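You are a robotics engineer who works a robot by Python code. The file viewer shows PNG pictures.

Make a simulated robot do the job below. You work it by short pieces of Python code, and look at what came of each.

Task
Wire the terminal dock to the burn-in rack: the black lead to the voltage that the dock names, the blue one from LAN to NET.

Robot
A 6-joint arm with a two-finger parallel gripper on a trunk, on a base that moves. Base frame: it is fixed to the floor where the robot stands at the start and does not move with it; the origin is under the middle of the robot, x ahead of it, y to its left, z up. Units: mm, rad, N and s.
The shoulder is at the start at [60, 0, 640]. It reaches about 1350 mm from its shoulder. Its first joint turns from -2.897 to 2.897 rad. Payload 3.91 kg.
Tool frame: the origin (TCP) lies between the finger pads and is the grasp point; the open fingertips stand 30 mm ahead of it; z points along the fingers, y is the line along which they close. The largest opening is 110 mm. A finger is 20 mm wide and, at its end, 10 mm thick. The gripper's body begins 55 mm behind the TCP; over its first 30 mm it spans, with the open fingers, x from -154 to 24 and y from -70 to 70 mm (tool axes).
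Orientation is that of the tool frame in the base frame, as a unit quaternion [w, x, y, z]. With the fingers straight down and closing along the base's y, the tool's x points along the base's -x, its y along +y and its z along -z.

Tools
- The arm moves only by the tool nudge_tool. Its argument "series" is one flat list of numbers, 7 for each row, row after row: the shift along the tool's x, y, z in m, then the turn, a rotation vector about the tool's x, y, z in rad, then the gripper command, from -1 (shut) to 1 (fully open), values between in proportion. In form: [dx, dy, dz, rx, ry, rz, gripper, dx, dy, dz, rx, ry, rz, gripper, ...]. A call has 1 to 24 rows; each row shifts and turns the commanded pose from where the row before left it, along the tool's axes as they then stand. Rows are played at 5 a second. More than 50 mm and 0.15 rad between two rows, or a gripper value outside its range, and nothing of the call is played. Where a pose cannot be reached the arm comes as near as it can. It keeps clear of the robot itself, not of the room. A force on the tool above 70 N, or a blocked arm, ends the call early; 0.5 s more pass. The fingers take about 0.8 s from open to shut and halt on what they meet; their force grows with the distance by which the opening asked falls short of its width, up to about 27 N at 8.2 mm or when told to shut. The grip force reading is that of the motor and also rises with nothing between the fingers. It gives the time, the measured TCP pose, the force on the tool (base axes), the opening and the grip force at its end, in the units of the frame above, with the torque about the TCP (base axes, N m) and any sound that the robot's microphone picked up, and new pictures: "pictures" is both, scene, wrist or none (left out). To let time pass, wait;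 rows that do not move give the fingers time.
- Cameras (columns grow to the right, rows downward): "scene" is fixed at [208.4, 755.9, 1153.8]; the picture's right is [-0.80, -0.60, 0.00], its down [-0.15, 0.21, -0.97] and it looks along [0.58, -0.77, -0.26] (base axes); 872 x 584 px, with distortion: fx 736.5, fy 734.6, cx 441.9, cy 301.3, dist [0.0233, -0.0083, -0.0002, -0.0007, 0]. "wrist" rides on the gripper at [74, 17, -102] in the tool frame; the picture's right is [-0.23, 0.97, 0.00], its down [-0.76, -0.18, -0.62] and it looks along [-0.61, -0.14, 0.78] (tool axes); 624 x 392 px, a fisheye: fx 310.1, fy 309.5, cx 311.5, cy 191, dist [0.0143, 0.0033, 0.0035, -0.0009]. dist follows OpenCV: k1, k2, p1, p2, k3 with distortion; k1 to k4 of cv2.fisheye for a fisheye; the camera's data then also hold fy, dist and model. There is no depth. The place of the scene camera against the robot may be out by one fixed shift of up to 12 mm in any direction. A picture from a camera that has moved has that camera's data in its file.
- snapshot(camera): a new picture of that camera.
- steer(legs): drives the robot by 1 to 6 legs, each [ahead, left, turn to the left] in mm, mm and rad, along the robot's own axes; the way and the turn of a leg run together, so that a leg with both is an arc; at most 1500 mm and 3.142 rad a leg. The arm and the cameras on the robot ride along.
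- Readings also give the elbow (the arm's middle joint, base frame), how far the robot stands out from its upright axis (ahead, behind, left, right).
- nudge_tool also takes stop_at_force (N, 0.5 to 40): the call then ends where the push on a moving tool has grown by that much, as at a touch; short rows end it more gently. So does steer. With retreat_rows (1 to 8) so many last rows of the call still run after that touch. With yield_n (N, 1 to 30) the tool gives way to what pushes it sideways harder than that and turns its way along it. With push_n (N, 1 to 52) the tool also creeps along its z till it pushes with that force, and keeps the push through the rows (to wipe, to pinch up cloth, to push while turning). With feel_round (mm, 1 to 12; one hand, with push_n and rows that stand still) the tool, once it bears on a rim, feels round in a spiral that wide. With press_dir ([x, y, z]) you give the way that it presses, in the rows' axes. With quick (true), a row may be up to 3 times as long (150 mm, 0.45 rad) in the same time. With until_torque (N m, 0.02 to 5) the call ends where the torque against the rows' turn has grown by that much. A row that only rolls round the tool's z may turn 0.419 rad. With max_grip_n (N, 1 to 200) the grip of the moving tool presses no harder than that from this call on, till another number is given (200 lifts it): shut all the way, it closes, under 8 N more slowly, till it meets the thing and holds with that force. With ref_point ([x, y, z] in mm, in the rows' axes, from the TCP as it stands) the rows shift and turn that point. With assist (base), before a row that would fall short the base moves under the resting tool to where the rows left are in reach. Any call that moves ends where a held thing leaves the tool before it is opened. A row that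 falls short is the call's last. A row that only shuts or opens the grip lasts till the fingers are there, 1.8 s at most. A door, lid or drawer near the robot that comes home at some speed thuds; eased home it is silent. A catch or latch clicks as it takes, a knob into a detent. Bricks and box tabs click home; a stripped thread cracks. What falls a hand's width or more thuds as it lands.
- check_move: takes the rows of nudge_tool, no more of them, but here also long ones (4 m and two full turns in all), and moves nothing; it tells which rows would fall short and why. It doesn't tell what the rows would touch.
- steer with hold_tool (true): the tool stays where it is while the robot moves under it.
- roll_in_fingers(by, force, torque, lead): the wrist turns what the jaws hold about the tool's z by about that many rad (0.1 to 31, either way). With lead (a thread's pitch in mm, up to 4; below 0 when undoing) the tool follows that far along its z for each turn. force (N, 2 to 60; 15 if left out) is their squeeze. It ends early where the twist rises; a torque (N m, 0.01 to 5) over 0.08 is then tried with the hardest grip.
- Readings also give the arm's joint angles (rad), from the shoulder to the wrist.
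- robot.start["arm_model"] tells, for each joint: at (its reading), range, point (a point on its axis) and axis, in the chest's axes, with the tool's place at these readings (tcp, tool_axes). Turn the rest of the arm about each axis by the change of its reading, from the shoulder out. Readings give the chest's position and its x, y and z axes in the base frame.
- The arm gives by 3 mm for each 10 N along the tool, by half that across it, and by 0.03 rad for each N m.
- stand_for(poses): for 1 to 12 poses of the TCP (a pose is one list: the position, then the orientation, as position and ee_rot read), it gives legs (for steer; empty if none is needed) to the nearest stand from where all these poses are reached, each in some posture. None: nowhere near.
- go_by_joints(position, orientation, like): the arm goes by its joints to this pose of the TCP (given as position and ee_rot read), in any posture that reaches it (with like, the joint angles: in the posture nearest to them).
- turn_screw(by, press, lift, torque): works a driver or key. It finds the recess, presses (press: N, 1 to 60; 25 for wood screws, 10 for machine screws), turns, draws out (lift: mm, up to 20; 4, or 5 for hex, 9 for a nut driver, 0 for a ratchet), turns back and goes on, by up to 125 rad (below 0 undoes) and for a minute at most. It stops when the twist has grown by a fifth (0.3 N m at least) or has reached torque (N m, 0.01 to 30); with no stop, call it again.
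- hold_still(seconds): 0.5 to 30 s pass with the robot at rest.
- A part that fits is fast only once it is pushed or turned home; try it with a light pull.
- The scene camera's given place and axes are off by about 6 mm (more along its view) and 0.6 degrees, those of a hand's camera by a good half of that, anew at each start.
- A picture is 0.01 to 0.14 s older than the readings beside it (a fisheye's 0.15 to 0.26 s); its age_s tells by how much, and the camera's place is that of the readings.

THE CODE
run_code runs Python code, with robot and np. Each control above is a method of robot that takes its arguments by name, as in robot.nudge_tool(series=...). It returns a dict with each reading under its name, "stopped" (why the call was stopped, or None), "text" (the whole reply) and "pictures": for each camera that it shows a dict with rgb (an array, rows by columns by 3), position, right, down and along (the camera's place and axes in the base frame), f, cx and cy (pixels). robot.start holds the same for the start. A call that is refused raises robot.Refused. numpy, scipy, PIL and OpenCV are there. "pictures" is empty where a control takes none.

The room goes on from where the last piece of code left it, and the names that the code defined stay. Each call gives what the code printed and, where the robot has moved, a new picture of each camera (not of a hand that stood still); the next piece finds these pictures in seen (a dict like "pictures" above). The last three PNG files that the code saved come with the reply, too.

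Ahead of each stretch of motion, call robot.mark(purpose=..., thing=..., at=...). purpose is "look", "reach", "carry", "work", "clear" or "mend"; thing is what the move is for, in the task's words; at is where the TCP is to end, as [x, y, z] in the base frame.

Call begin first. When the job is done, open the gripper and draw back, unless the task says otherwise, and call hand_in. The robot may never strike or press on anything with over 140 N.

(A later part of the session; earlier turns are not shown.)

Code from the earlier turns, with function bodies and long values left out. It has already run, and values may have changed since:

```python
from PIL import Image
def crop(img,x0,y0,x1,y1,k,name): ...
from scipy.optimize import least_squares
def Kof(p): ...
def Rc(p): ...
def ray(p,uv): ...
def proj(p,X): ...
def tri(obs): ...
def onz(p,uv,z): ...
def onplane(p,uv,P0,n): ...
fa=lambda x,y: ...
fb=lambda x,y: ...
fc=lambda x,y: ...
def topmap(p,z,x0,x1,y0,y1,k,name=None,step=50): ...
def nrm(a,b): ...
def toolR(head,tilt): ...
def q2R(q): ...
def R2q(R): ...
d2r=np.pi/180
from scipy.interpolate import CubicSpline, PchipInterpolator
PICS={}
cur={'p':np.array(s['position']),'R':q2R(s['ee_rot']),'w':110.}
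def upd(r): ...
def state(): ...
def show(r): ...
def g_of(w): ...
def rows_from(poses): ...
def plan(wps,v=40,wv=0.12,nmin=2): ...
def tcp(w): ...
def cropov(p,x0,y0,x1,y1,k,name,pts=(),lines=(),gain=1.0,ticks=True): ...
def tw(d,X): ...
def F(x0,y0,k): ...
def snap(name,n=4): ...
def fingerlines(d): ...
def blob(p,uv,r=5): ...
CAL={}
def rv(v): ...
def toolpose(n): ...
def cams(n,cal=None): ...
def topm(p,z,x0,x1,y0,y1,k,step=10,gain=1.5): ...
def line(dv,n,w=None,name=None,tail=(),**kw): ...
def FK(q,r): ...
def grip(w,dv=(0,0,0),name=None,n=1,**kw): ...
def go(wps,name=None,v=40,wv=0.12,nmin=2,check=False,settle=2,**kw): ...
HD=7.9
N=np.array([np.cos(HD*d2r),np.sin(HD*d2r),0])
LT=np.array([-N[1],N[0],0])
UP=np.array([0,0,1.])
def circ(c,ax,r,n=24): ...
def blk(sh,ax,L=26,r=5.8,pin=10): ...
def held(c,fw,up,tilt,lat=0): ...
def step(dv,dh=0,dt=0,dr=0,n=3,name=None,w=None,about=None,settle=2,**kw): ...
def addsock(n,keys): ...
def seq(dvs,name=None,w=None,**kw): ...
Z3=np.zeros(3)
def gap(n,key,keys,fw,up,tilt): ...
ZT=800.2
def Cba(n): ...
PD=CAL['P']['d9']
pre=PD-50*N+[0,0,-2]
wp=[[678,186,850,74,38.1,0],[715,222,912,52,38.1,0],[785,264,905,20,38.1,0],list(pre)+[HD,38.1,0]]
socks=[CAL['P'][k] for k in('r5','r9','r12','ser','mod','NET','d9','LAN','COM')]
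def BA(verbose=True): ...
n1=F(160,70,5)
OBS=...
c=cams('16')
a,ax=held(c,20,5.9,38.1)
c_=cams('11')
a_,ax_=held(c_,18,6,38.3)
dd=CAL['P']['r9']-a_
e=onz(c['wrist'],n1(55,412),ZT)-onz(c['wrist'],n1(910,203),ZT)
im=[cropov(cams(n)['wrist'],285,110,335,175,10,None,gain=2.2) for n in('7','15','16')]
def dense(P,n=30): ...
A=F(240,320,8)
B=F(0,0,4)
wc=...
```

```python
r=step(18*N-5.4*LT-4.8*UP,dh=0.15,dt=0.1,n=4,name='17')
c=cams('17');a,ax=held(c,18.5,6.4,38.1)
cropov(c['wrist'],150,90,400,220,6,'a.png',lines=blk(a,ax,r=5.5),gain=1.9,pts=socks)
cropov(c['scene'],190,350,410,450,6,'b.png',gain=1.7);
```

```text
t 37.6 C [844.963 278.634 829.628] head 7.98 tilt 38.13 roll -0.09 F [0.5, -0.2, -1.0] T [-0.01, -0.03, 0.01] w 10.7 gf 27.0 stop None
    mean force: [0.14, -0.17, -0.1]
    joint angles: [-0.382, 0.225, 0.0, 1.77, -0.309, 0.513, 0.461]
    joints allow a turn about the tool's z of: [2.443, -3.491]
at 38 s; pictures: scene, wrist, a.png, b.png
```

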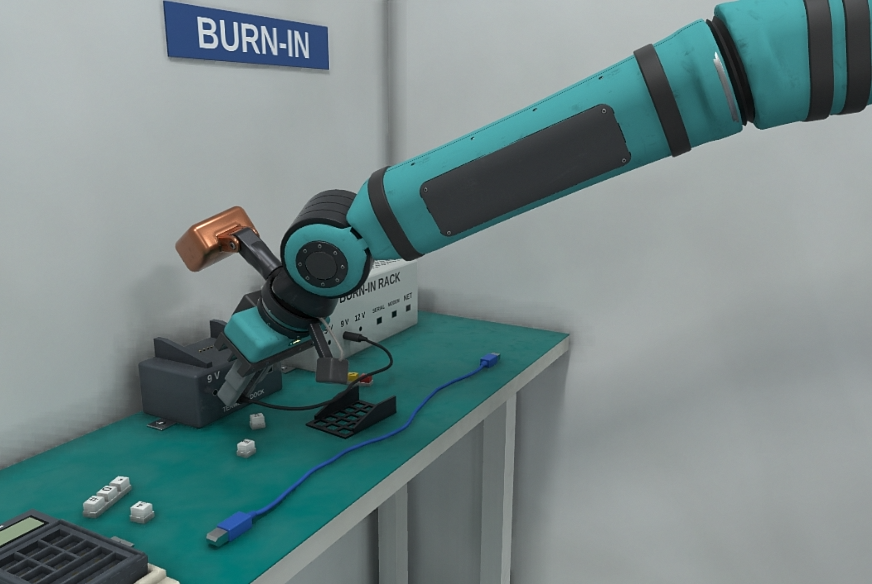

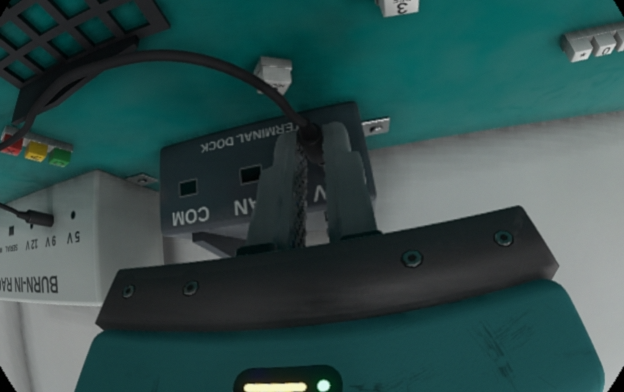

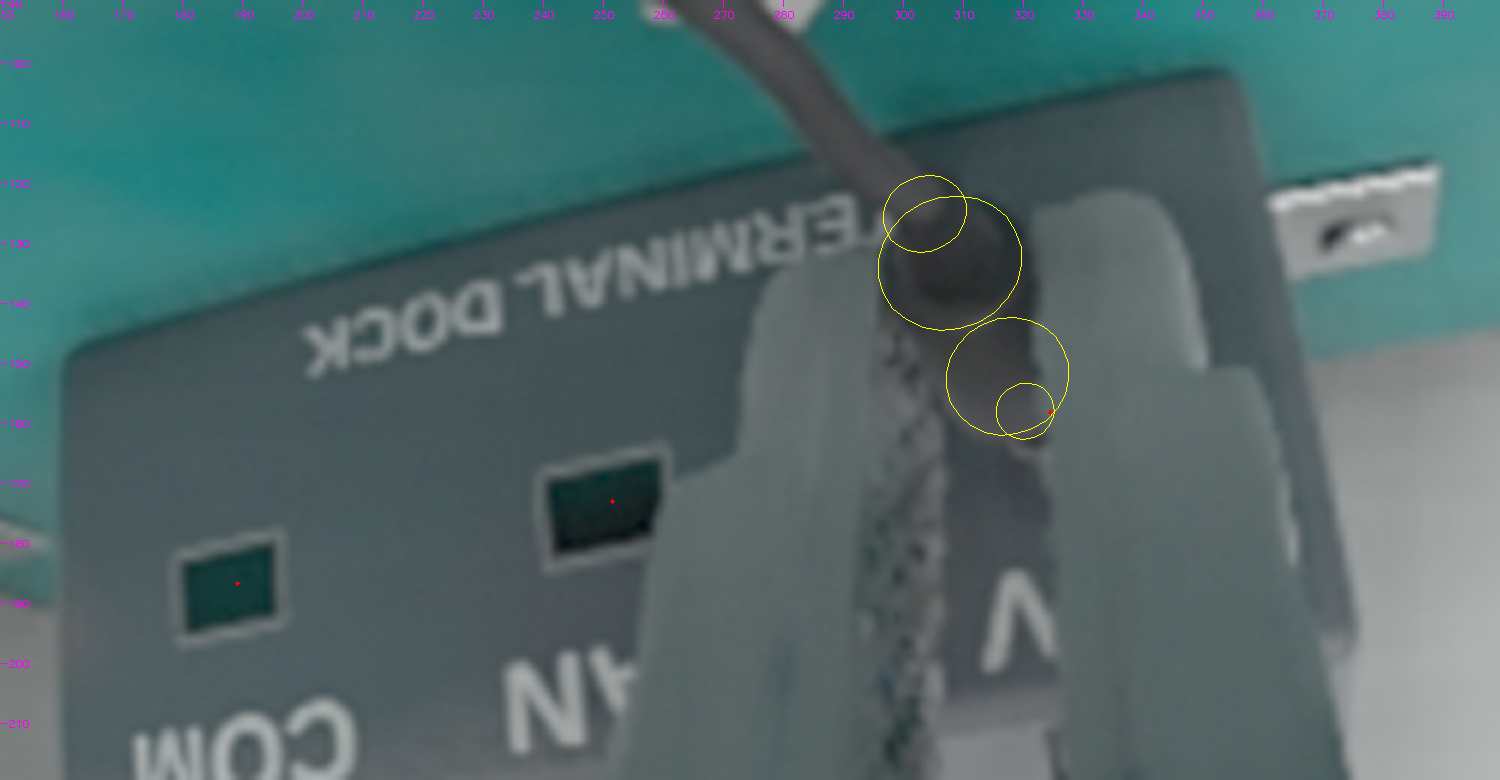

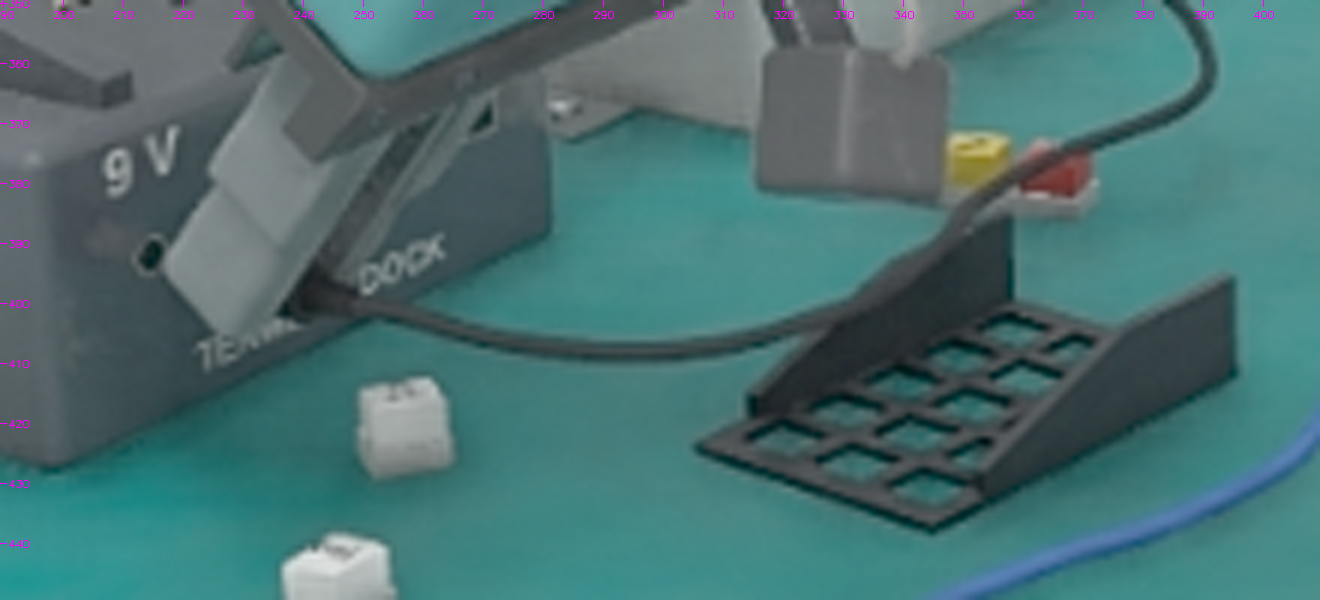

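```python
n2=F(150,90,6)
OBS+=[('17','wrist','COM',blob(c['wrist'],n2(229,589),14),.3),('17','wrist','LAN',n2(607,507),.4),('17','wrist','r5',blob(c['wrist'],(73,215),6),.3),('17','wrist','scr',n2(1358,238),1)]
BA(False);c=cams('17');a,ax=held(c,18.5,6.6,38.1);dd=CAL['P']['d9']-a;print(dd@N,dd@LT,dd[2],ax,proj(c['wrist'],CAL['P']['d9']))
cropov(c['wrist'],290,130,350,180,16,'a.png',lines=blk(a,ax,r=5.5)+[circ(CAL['P']['d9'],N,3.9)],gain=2.2);
```

```text
cost 22.6 scene [ 5.977 -0.458 -6.879 -0.007  0.006 -0.005] wrist [ 2.135 -0.177 -1.861  0.001 -0.003  0.005] f [ 0.929 -0.417]
12.87007431620739 1.1223829059701995 -0.1135714421513967 [ 0.99  0.14 -0.  ] [323.016 159.381]
at 38 s; pictures: a.png
```

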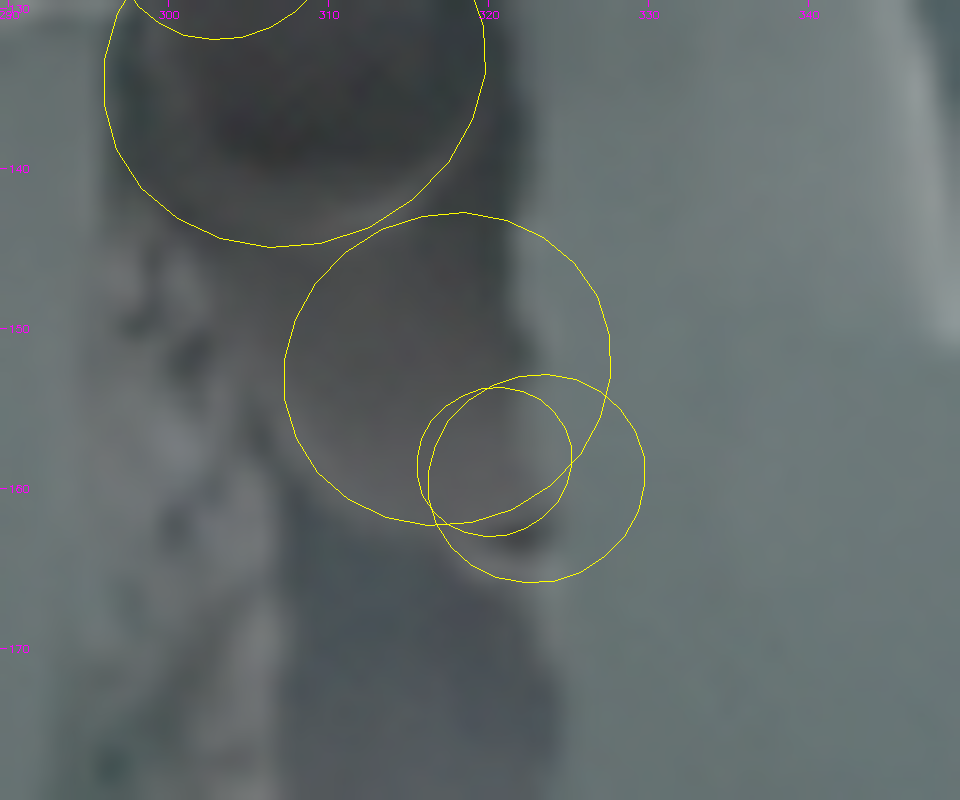

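```python
ND=np.array([np.cos(8.2*d2r),np.sin(8.2*d2r),0])
robot.mark(purpose='work',thing='black lead into the dock 9 V socket',at=tcp(list(CAL['P']['d9']-18.5*N-6.4*UP)+[HD,38.1]))
r=seq([1.0*ND+1.2*LT-0.2*UP]+[1.5*ND]*4,stop_at_force=7)
if not r['stopped']:
    r=seq([1.5*ND]*7+[Z3]*3,stop_at_force=20)
snap('18');c=cams('18');a,ax=held(c,18.5,6.6,38.1);dd=CAL['P']['d9']-a;print(dd@N,dd@LT,dd[2])
cropov(c['wrist'],150,90,400,220,6,'a.png',lines=blk(a,ax,r=5.5),gain=1.9,pts=socks);
```

```text
t 39.1 C [849.349 280.827 828.588] head 8.09 tilt 37.92 roll -0.11 F [-3.6, 0.7, 0.3] T [-0.02, 0.05, 0.06] w 10.7 gf 27.1 stop None
    joint angles: [-0.38, 0.236, 0.0, 1.756, -0.302, 0.518, 0.452]
    joints allow a turn about the tool's z of: [2.443, -3.491]
t 41.3 C [858.959 281.914 829.921] head 8.20 tilt 37.55 roll -0.12 F [-14.4, -0.6, 2.4] T [0.0, 0.3, 0.05] w 10.7 gf 26.9 stop None
    mean force: [-13.52, -0.35, 1.24]
    joint angles: [-0.377, 0.251, 0.0, 1.735, -0.286, 0.531, 0.435]
    joints allow a turn about the tool's z of: [2.443, -3.316]
    heard: snap
-1.099820959029014 1.0323248268944247 -0.43278491672560904
at 41 s; pictures: scene, wrist, a.png
```

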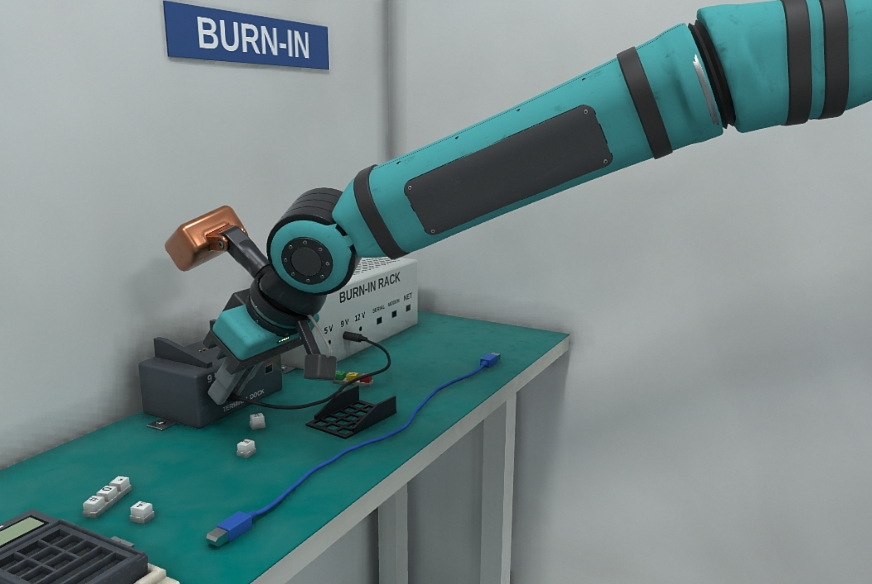

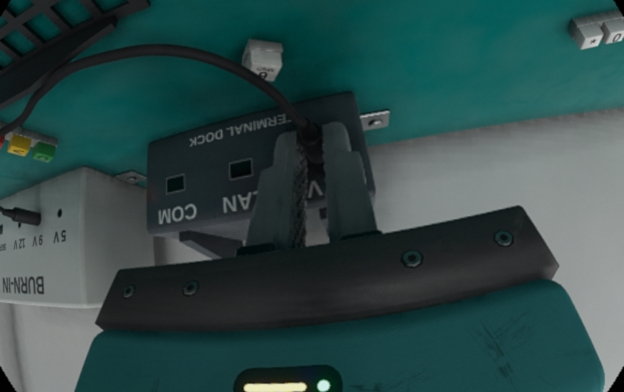

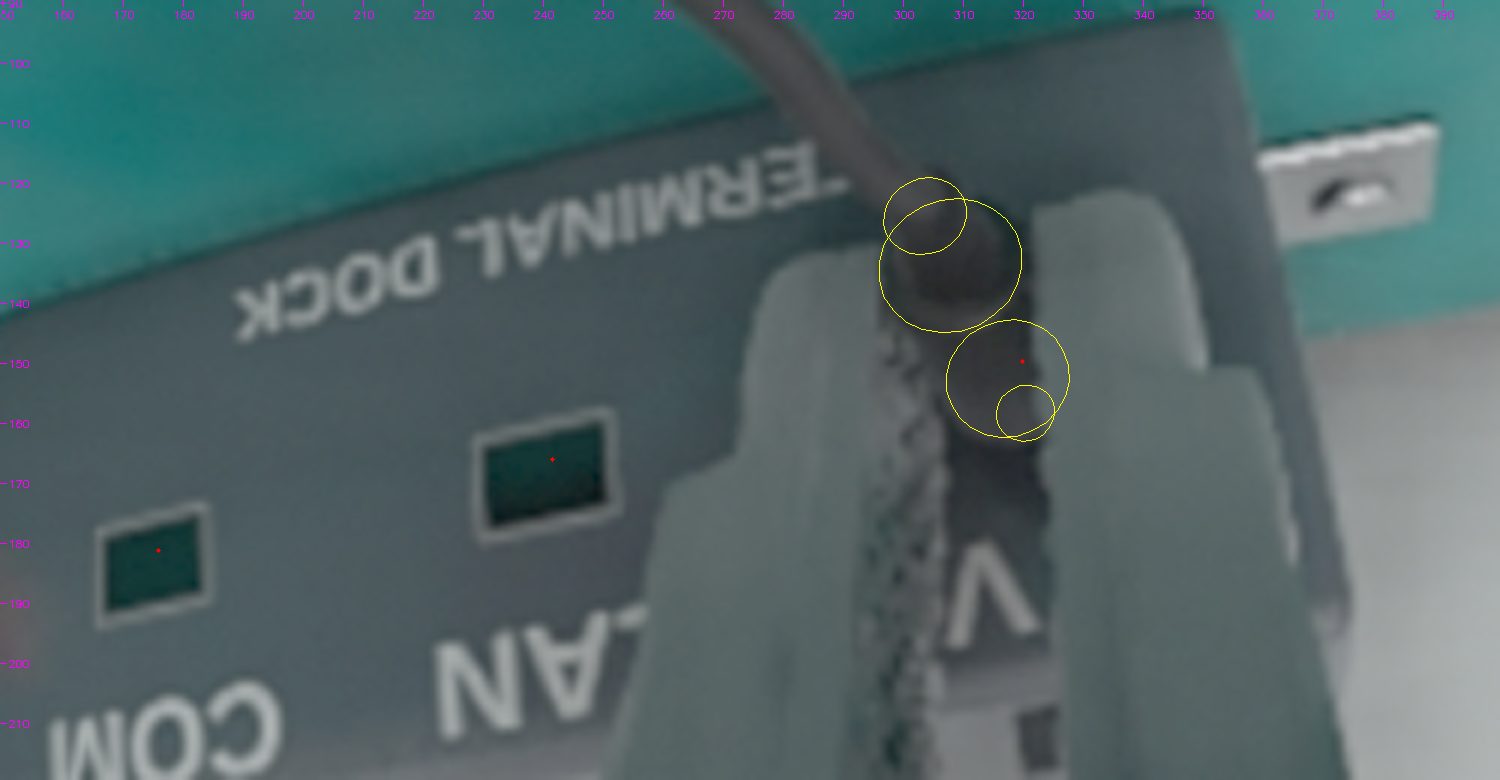

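```python
r=seq([-1.8*ND]*3+[Z3]*4,name='19')
addsock('19',['LAN','COM','r5']);BA(False)
c=cams('19');a,ax=held(c,18.5,6.6,38.1);dd=CAL['P']['d9']-a;print(dd@N,dd@LT,dd[2])
u1=F(190,490,10)
b1=onz(c['scene'],u1(402,515),ZT);b2=onz(c['scene'],u1(620,368),ZT);print(b1,b2,np.linalg.norm(b1-b2),np.arctan2(*(b1-b2)[[1,0]])/d2r)
t1=onplane(c['scene'],u1(395,398),b1,nrm(b1,b2));print('top',t1)
for uv in((268,362),(395,398),(612,258),(487,212)):print(onz(c['scene'],u1(*uv),t1[2]))
bc=np.array([onz(c['scene'],uv,ZT+2.7) for uv in[(256,513),(275,502),(295,485),(315,467),(335,458),(355,448),(385,438),(405,427),(417,411),(435,391),(455,381),(475,371),(482,365)]])
print(bc,np.linalg.norm(np.diff(bc,axis=0),axis=1).sum())
cropov(c['scene'],195,500,275,556,16,'a.png',gain=1.3)
cropov(c['scene'],470,345,510,375,28,'b.png',gain=1.3)
for uv in((481,441),(604,418),(611,505),(487,530)):
    e=onplane(cams('18')['wrist'],n2(*uv),CAL['P']['LAN'],ND)-CAL['P']['LAN'];print(e@LT,e[2])
```

```text
t 42.8 C [858.955 281.798 829.629] head 8.23 tilt 38.14 roll -0.05 F [0.9, 3.6, 3.1] T [0.14, -0.02, 0.16] w 10.7 gf 26.4 stop None
    mean force: [-0.46, 4.12, 2.77]
    joint angles: [-0.377, 0.246, 0.0, 1.744, -0.291, 0.515, 0.44]
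    joints allow a turn about the tool's z of: [2.443, -3.491]
LAN [-0.34  0.87]; COM [-0.18   0.873]; r5 [0.065 0.816]; 
cost 22.9 scene [ 6.142 -0.541 -6.891 -0.007  0.005 -0.005] wrist [ 2.147 -0.155 -1.861  0.001 -0.003  0.005] f [ 0.929 -0.424]
-0.6838055586782728 0.3816921356561984 0.4910038776041574
[670.714 426.884 800.2  ] [673.89  401.965 800.2  ] 25.120592627890545 97.2650009416667
top [670.728 426.769 810.924]
[683.382 429.626 810.924]
[670.728 426.769 810.924]
[673.603 402.32  810.924]
[687.886 403.943 810.924]
[[683.973 388.675 802.9  ]
 [685.053 366.414 802.9  ]
 [693.796 334.663 802.9  ]
 [704.887 298.413 802.9  ]
 [702.885 272.778 802.9  ]
 [702.365 244.052 802.9  ]
 [693.342 207.035 802.9  ]
 [694.166 172.312 802.9  ]
 [711.27  129.4   802.9  ]
 [732.427  66.584 802.9  ]
 [732.915  22.937 802.9  ]
 [733.447 -24.099 802.9  ]
 [739.233 -49.862 802.9  ]] 449.97770071662796
-6.720275690093951 -3.8576474443891584
5.794219888433516 -3.386225988405613
5.758338036255981 5.107876319030424
-6.68639731088296 4.98760560138885
at 43 s; pictures: scene, wrist, a.png, b.png
```

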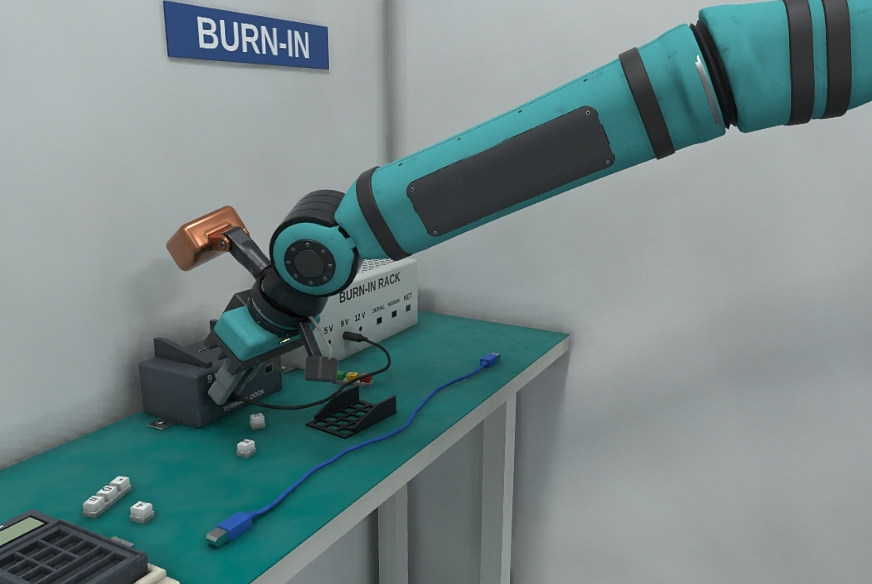

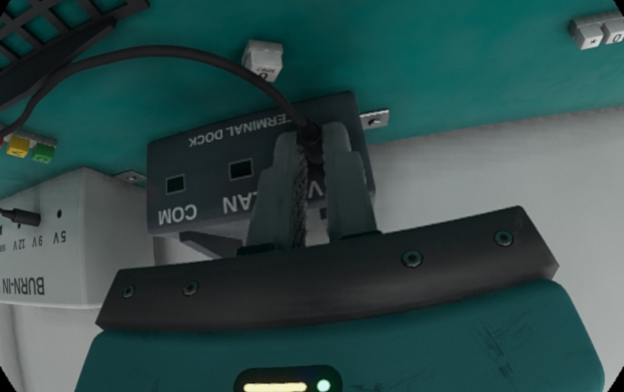

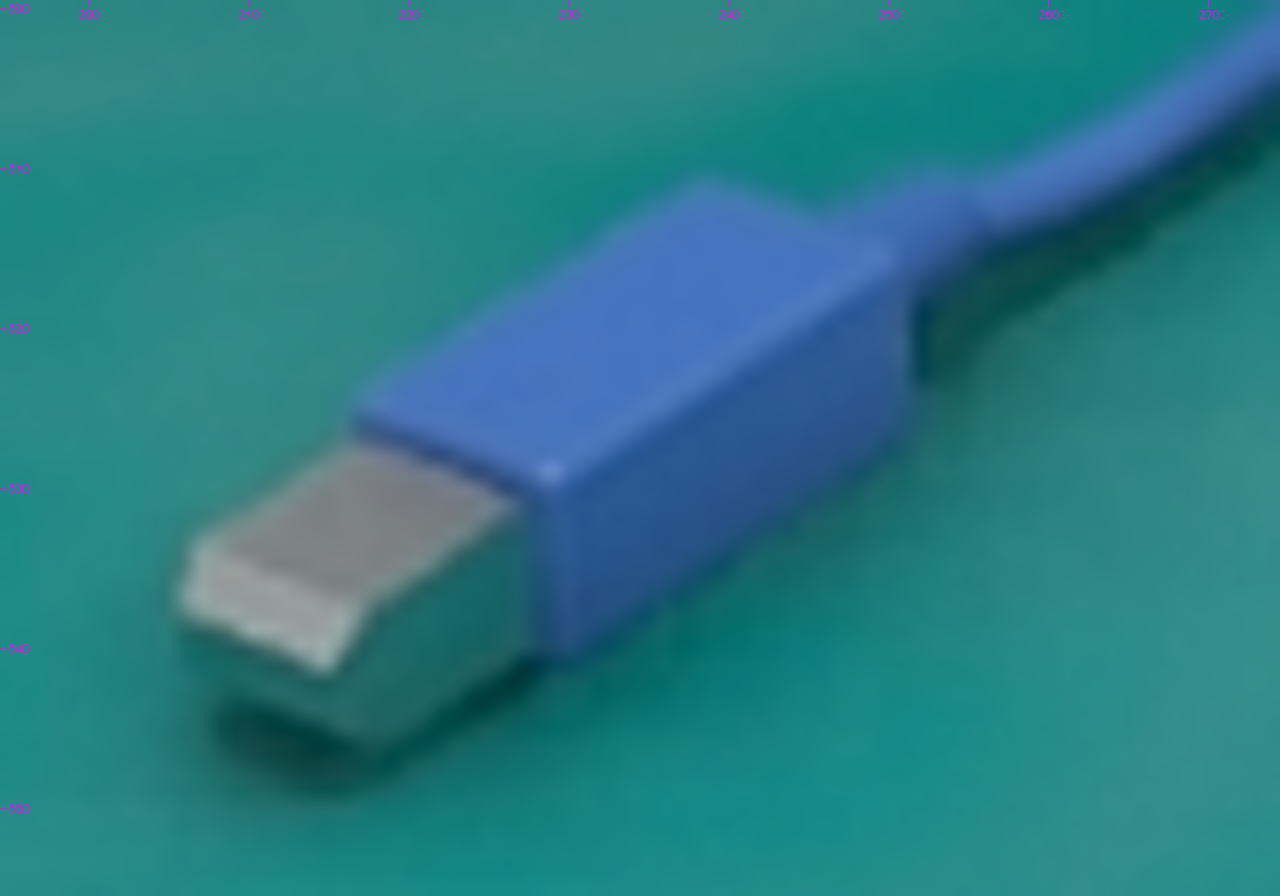

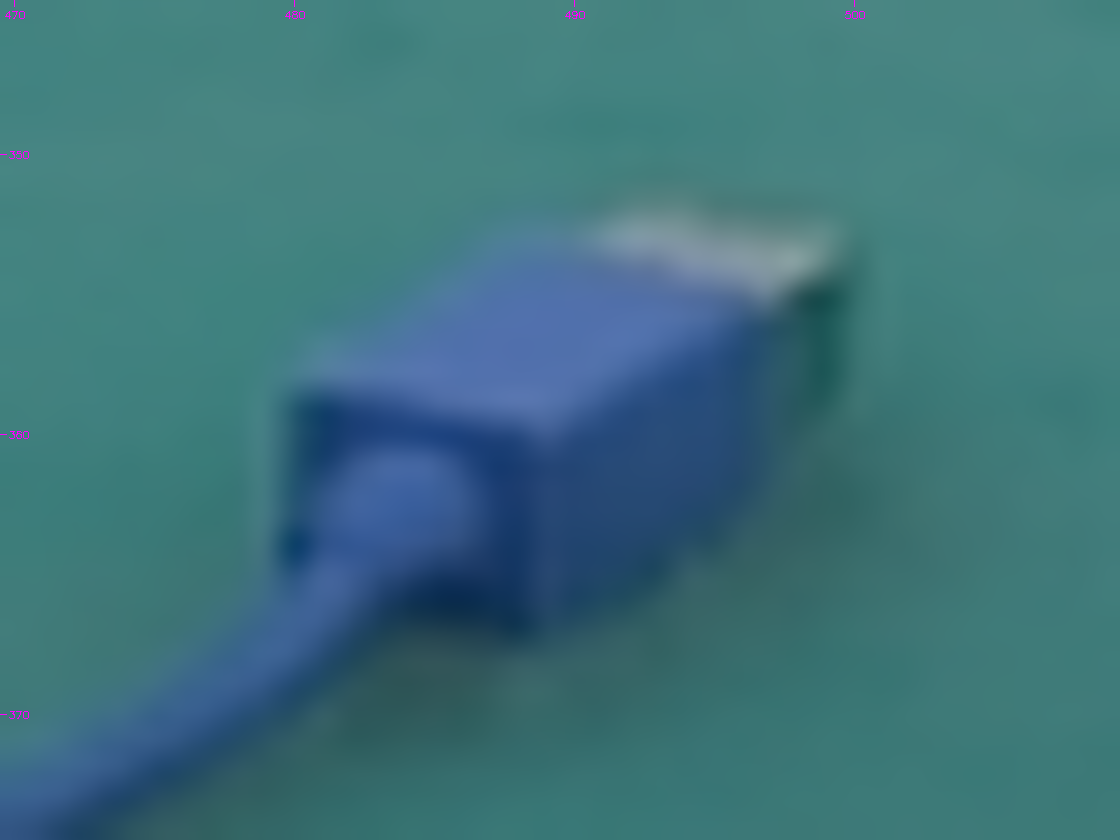

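```python
p_home=state()[0].copy()
r=seq([-1.0*ND+0.6*LT+0.3*UP]+[Z3]*3)
assert (p_home-state()[0])@ND<1.5
robot.mark(purpose='clear',thing='black lead, plug in the dock',at=tcp([830,278,864,8,38]))
r=grip(30,n=0)
robot.mark(purpose='reach',thing='blue lead, left plug',at=tcp([680,408.5,801,97.5,38]))
wp=[[832,278,862,9,38,30],[750,325,888,52,38,30],[682.5,388,838,97.5,38,30]]
go(wp,check=True,v=34)
r=go(wp,'20',v=34)
c=cams('20')
def box(sh,ax,L=26,w=14,h=11,tip=14,tw_=11.7,th=8):
    l=np.cross(UP,ax);l/=np.linalg.norm(l);u=np.cross(ax,l)
    rect=lambda o,a,b:np.array([o+l*a/2*i+u*b/2*j for i,j in((1,1),(1,-1),(-1,-1),(-1,1),(1,1))])
    return [rect(sh,w,h),rect(sh-L*ax,w,h),rect(sh+tip*ax,tw_,th)]
hd=97.5;f=np.array([np.cos(hd*d2r),np.sin(hd*d2r),0]);sh=np.array([677.3,428.3,ZT+5.5])
cropov(c['wrist'],260,50,380,160,9,'a.png',lines=box(sh,f),gain=1.5)
cropov(c['scene'],195,440,320,556,8,'b.png',lines=box(sh,f)+fingerlines(c),gain=1.3)
cropov(c['scene'],190,320,410,450,6,'c.png',gain=1.6);
```

```text
t 43.7 C [858.882 281.971 829.577] head 8.27 tilt 38.40 roll 0.03 F [7.2, 2.7, 0.8] T [0.06, -0.16, 0.04] w 10.7 gf 26.9 stop None
    mean force: [6.1, 2.89, 1.21]
    joint angles: [-0.379, 0.244, 0.0, 1.745, -0.304, 0.511, 0.452]
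    joints allow a turn about the tool's z of: [2.443, -3.491]
t 45.4 C [858.26  280.935 830.127] head 8.19 tilt 38.13 roll -0.16 F [-0.3, 0.3, 0.6] T [-0.01, -0.01, 0.01] w 29.8 gf 0.0 stop None
    mean force: [-0.17, -0.23, -0.07]
    joint angles: [-0.377, 0.244, 0.0, 1.744, -0.302, 0.515, 0.45]
    joints allow a turn about the tool's z of: [2.443, -3.316]
19 every row is in reach
t 49.5 C [679.768 388.291 838.198] head 97.36 tilt 37.97 roll -0.05 F [0.8, -0.3, 0.7] T [-0.02, -0.01, -0.02] w 29.8 gf 0.0 stop None
    mean force: [-0.17, 0.16, 0.22]
    joint angles: [-0.377, 0.197, 0.0, 1.789, 0.737, 1.091, -1.655]
    joints allow a turn about the tool's z of: [4.538, -1.222]
at 50 s; pictures: scene, wrist, a.png, b.png, c.png
```

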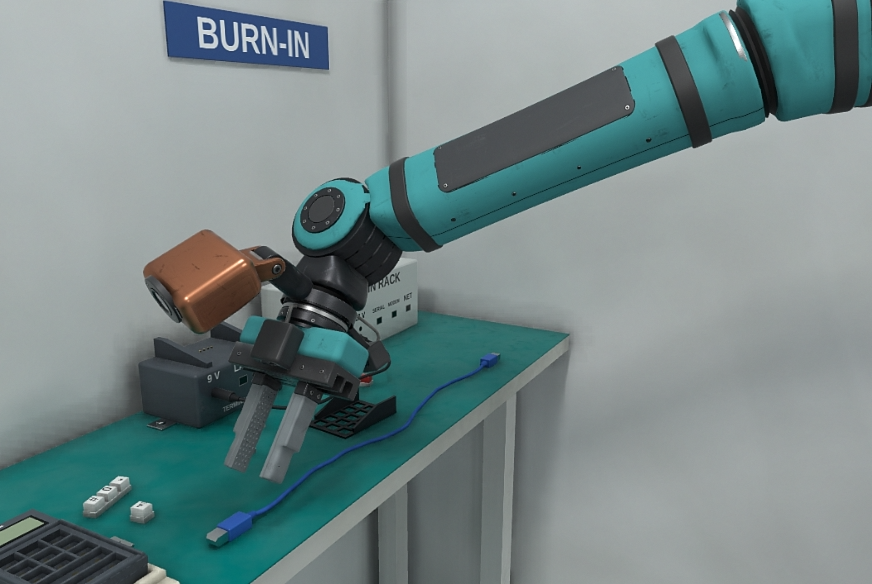

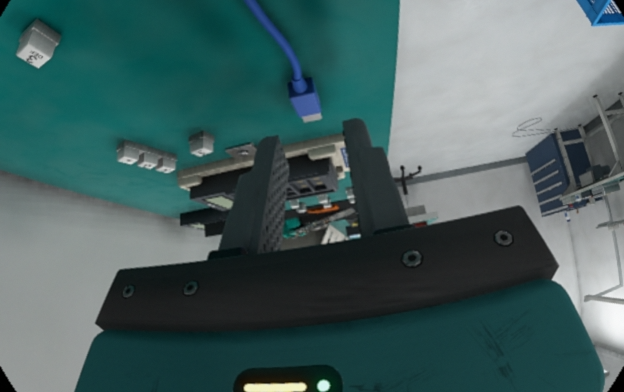

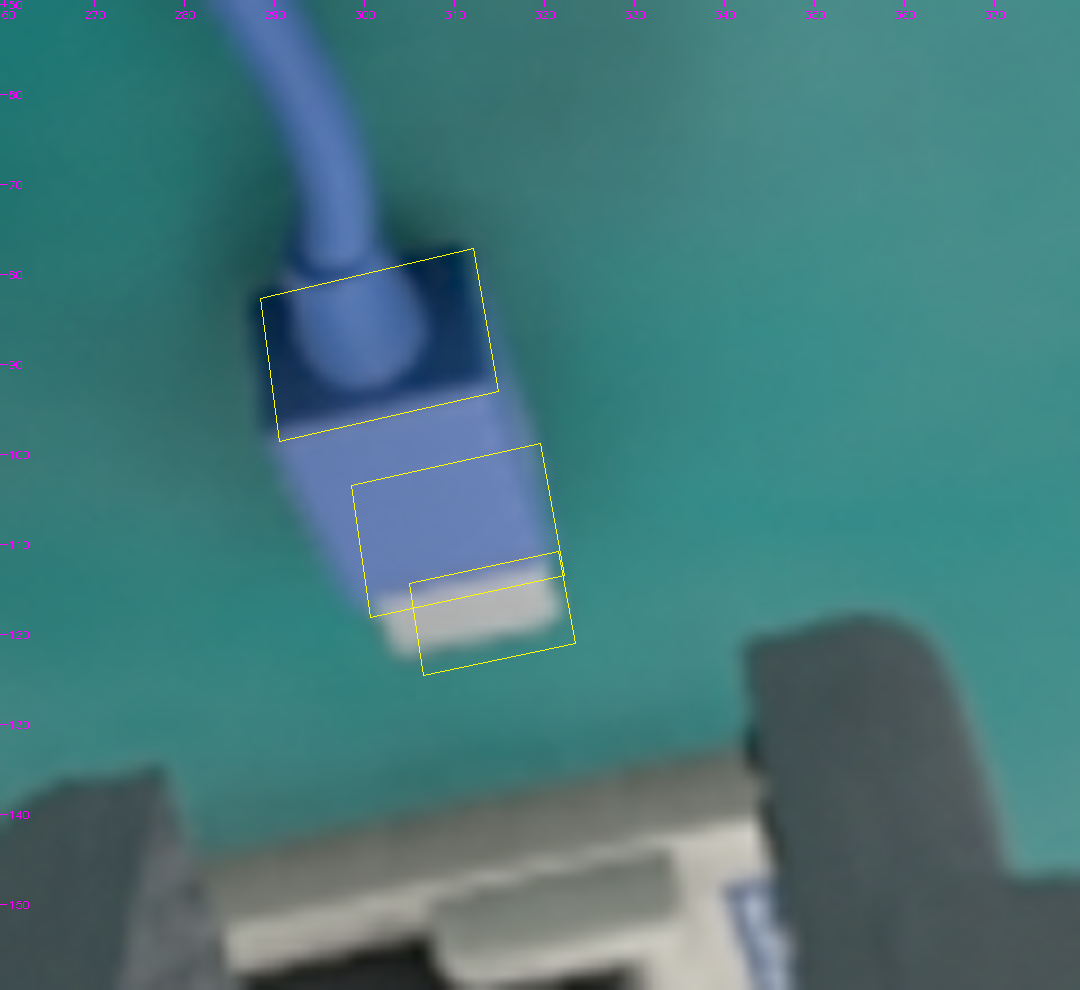

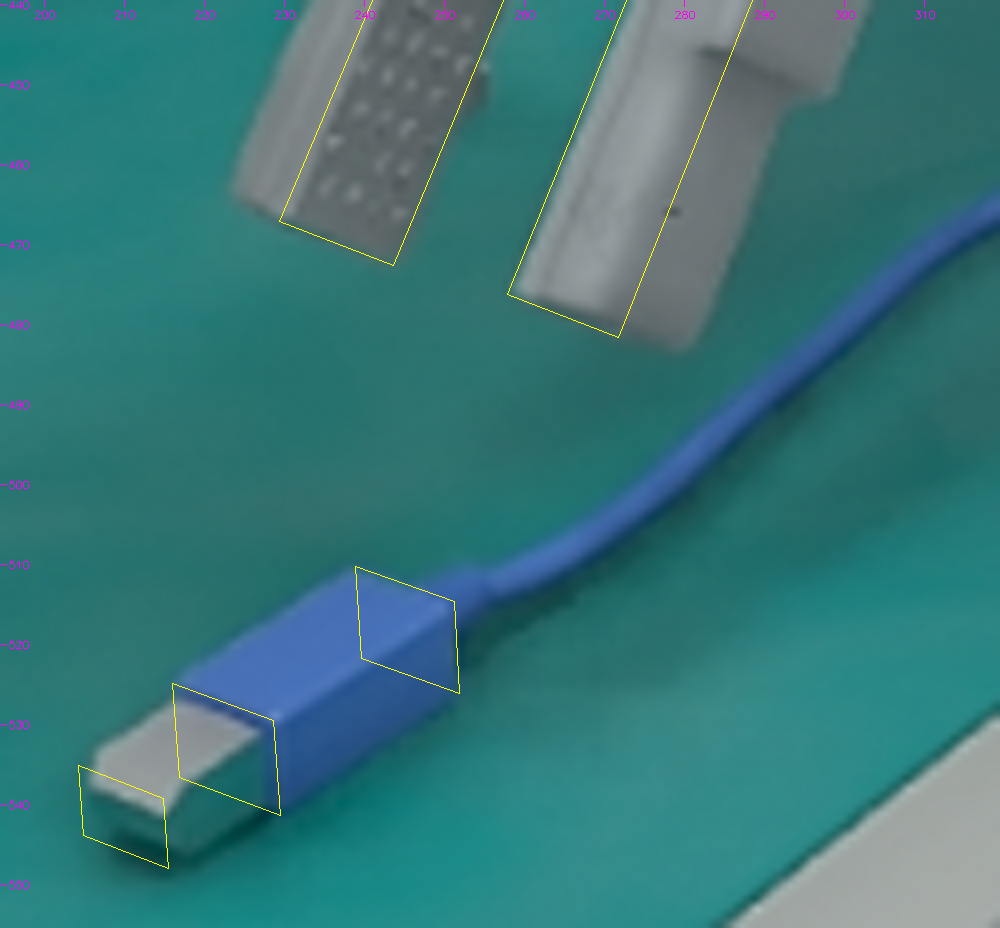

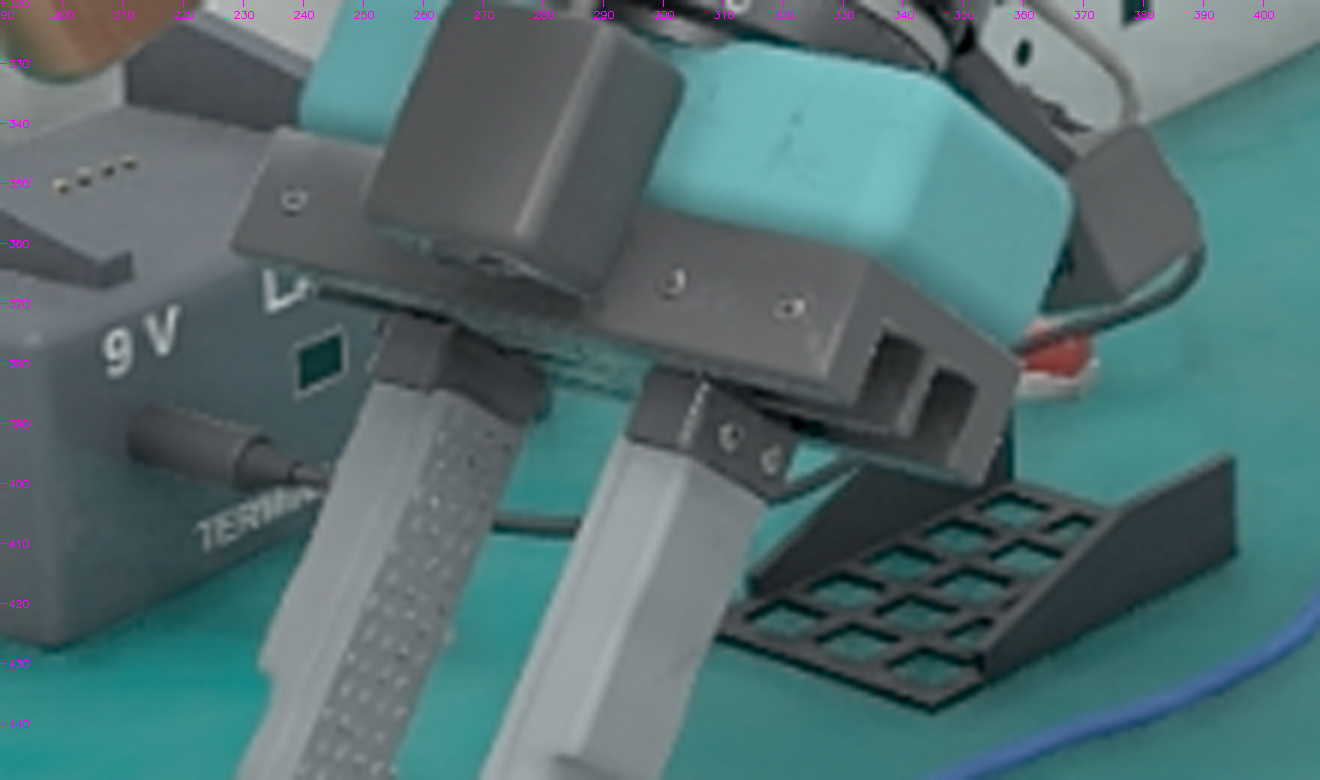

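```python
off=state()[0]-Cba('20');print(off)
hd=97.0;f=np.array([np.cos(hd*d2r),np.sin(hd*d2r),0]);l=np.cross(UP,f);sh=np.array([678.0,428.0,ZT+5.5]);G=sh-20*f+off
r=go([[*(G-2*f)[:2],820,hd,38.1,26],[*G[:2],802.5,hd,38.1,26]],'21',v=14)
c=cams('21');a,ax=held(c,20,5.0,38.1)
cropov(c['wrist'],260,80,380,190,9,'a.png',lines=box(a,ax),gain=1.5)
cropov(c['scene'],195,470,300,556,10,'b.png',lines=box(sh,f)+fingerlines(c),gain=1.3);
```

```text
[-0.222  0.396 -0.155]
t 51.2 C [679.513 407.421 803.407] head 97.25 tilt 38.02 roll -0.10 F [-1.1, -0.5, -0.5] T [-0.02, 0.02, -0.01] w 26.5 gf 0.0 stop None
    mean force: [-0.08, -0.11, 0.16]
    joint angles: [-0.403, 0.232, 0.0, 1.813, 0.761, 1.033, -1.679]
    joints allow a turn about the tool's z of: [4.538, -1.222]
at 51 s; pictures: scene, wrist, a.png, b.png
```

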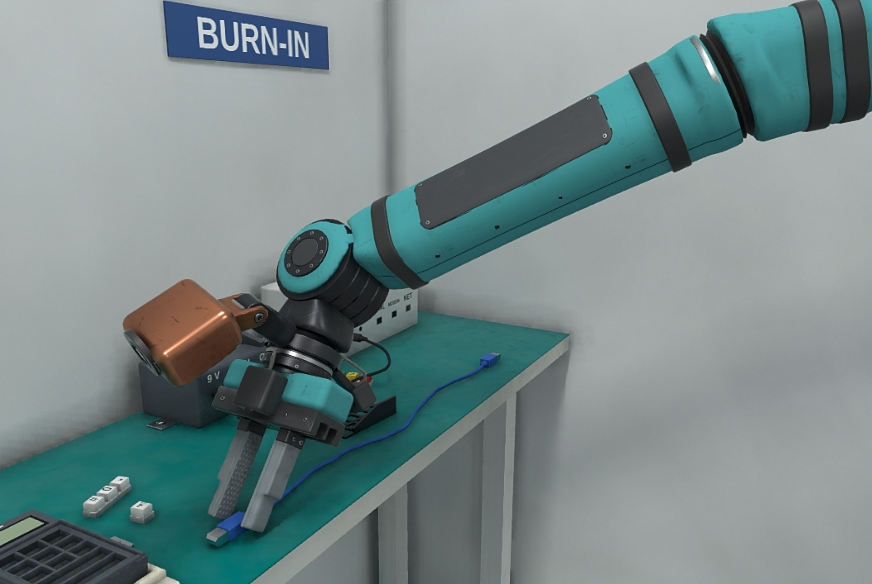

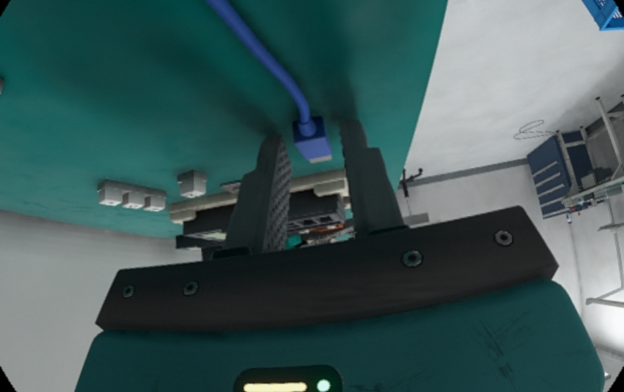

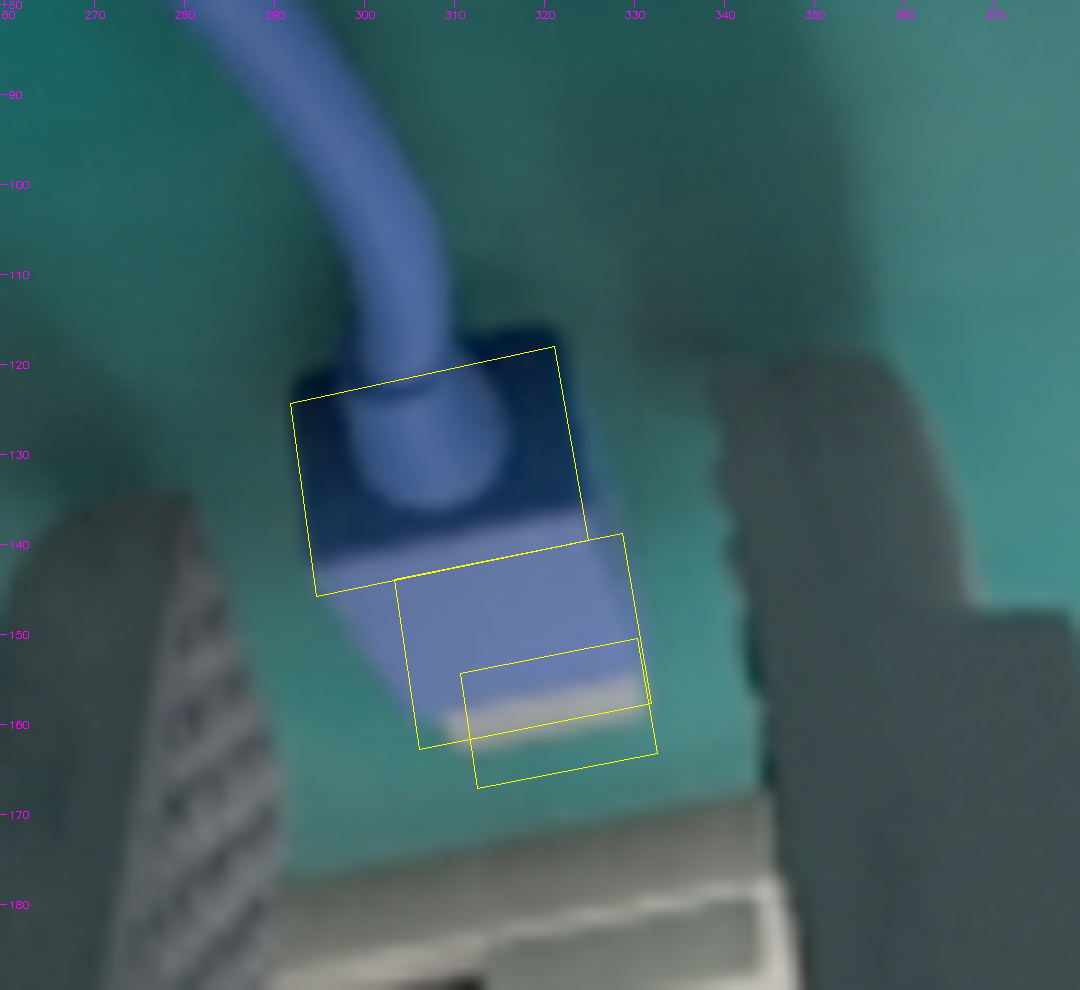

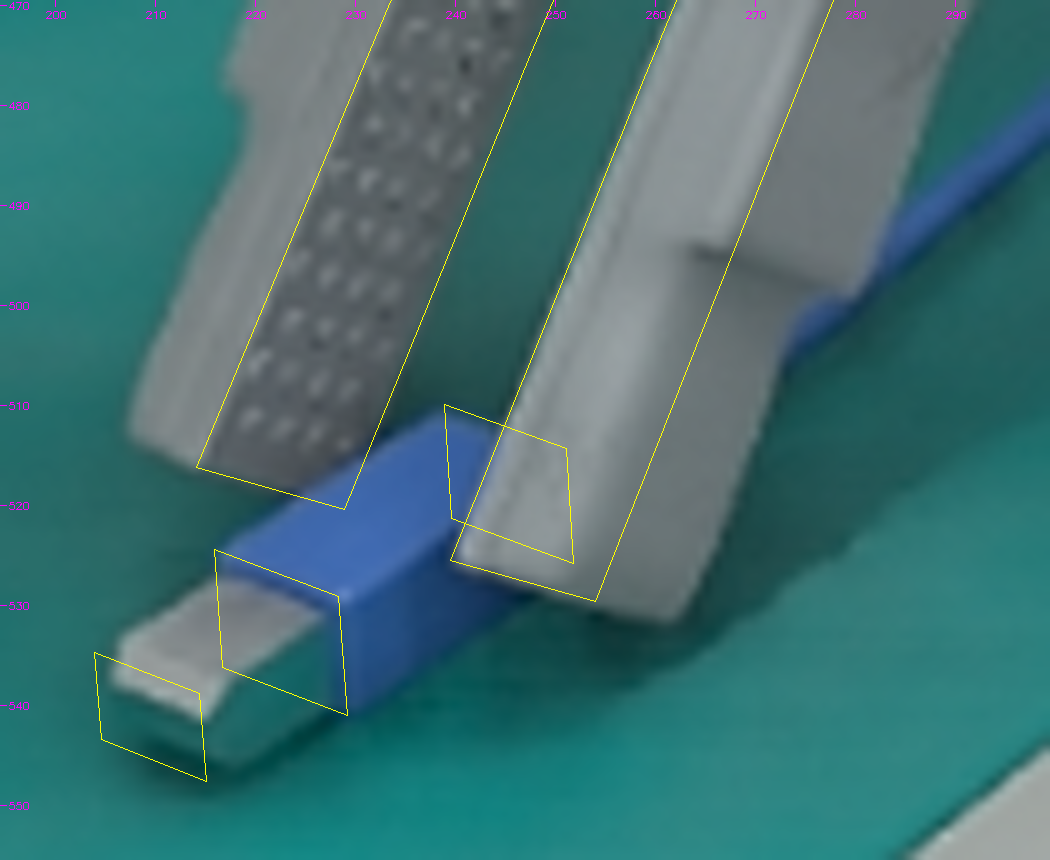

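```python
R=cur['R'];rows=list(R.T@(-2.1*UP)/1000)+[0,0,0,g_of(26)]+[0,0,0,0,0,0,g_of(20)]+[0,0,0,0,0,0,-1]*3
r=robot.nudge_tool(series=[float(x) for x in rows]);cur['w']=0;upd(r);show(r);snap('22')
c=cams('22');a,ax=held(c,20,5.7,38.1)
cropov(c['wrist'],260,80,380,190,9,'a.png',lines=box(a,ax),gain=1.5)
cropov(c['scene'],195,470,300,556,10,'b.png',lines=box(a,ax)+fingerlines(c),gain=1.3);
```

```text
t 52.7 C [679.42  406.832 800.075] head 96.87 tilt 37.85 roll 0.04 F [-0.3, -0.5, 1.3] T [0.04, -0.01, -0.01] w 13.8 gf 27.4 stop None
    mean force: [0.15, -0.14, 1.75]
    joint angles: [-0.405, 0.234, 0.0, 1.817, 0.761, 1.026, -1.676]
    joints allow a turn about the tool's z of: [4.712, -1.222]
at 53 s; pictures: scene, wrist, a.png, b.png
```

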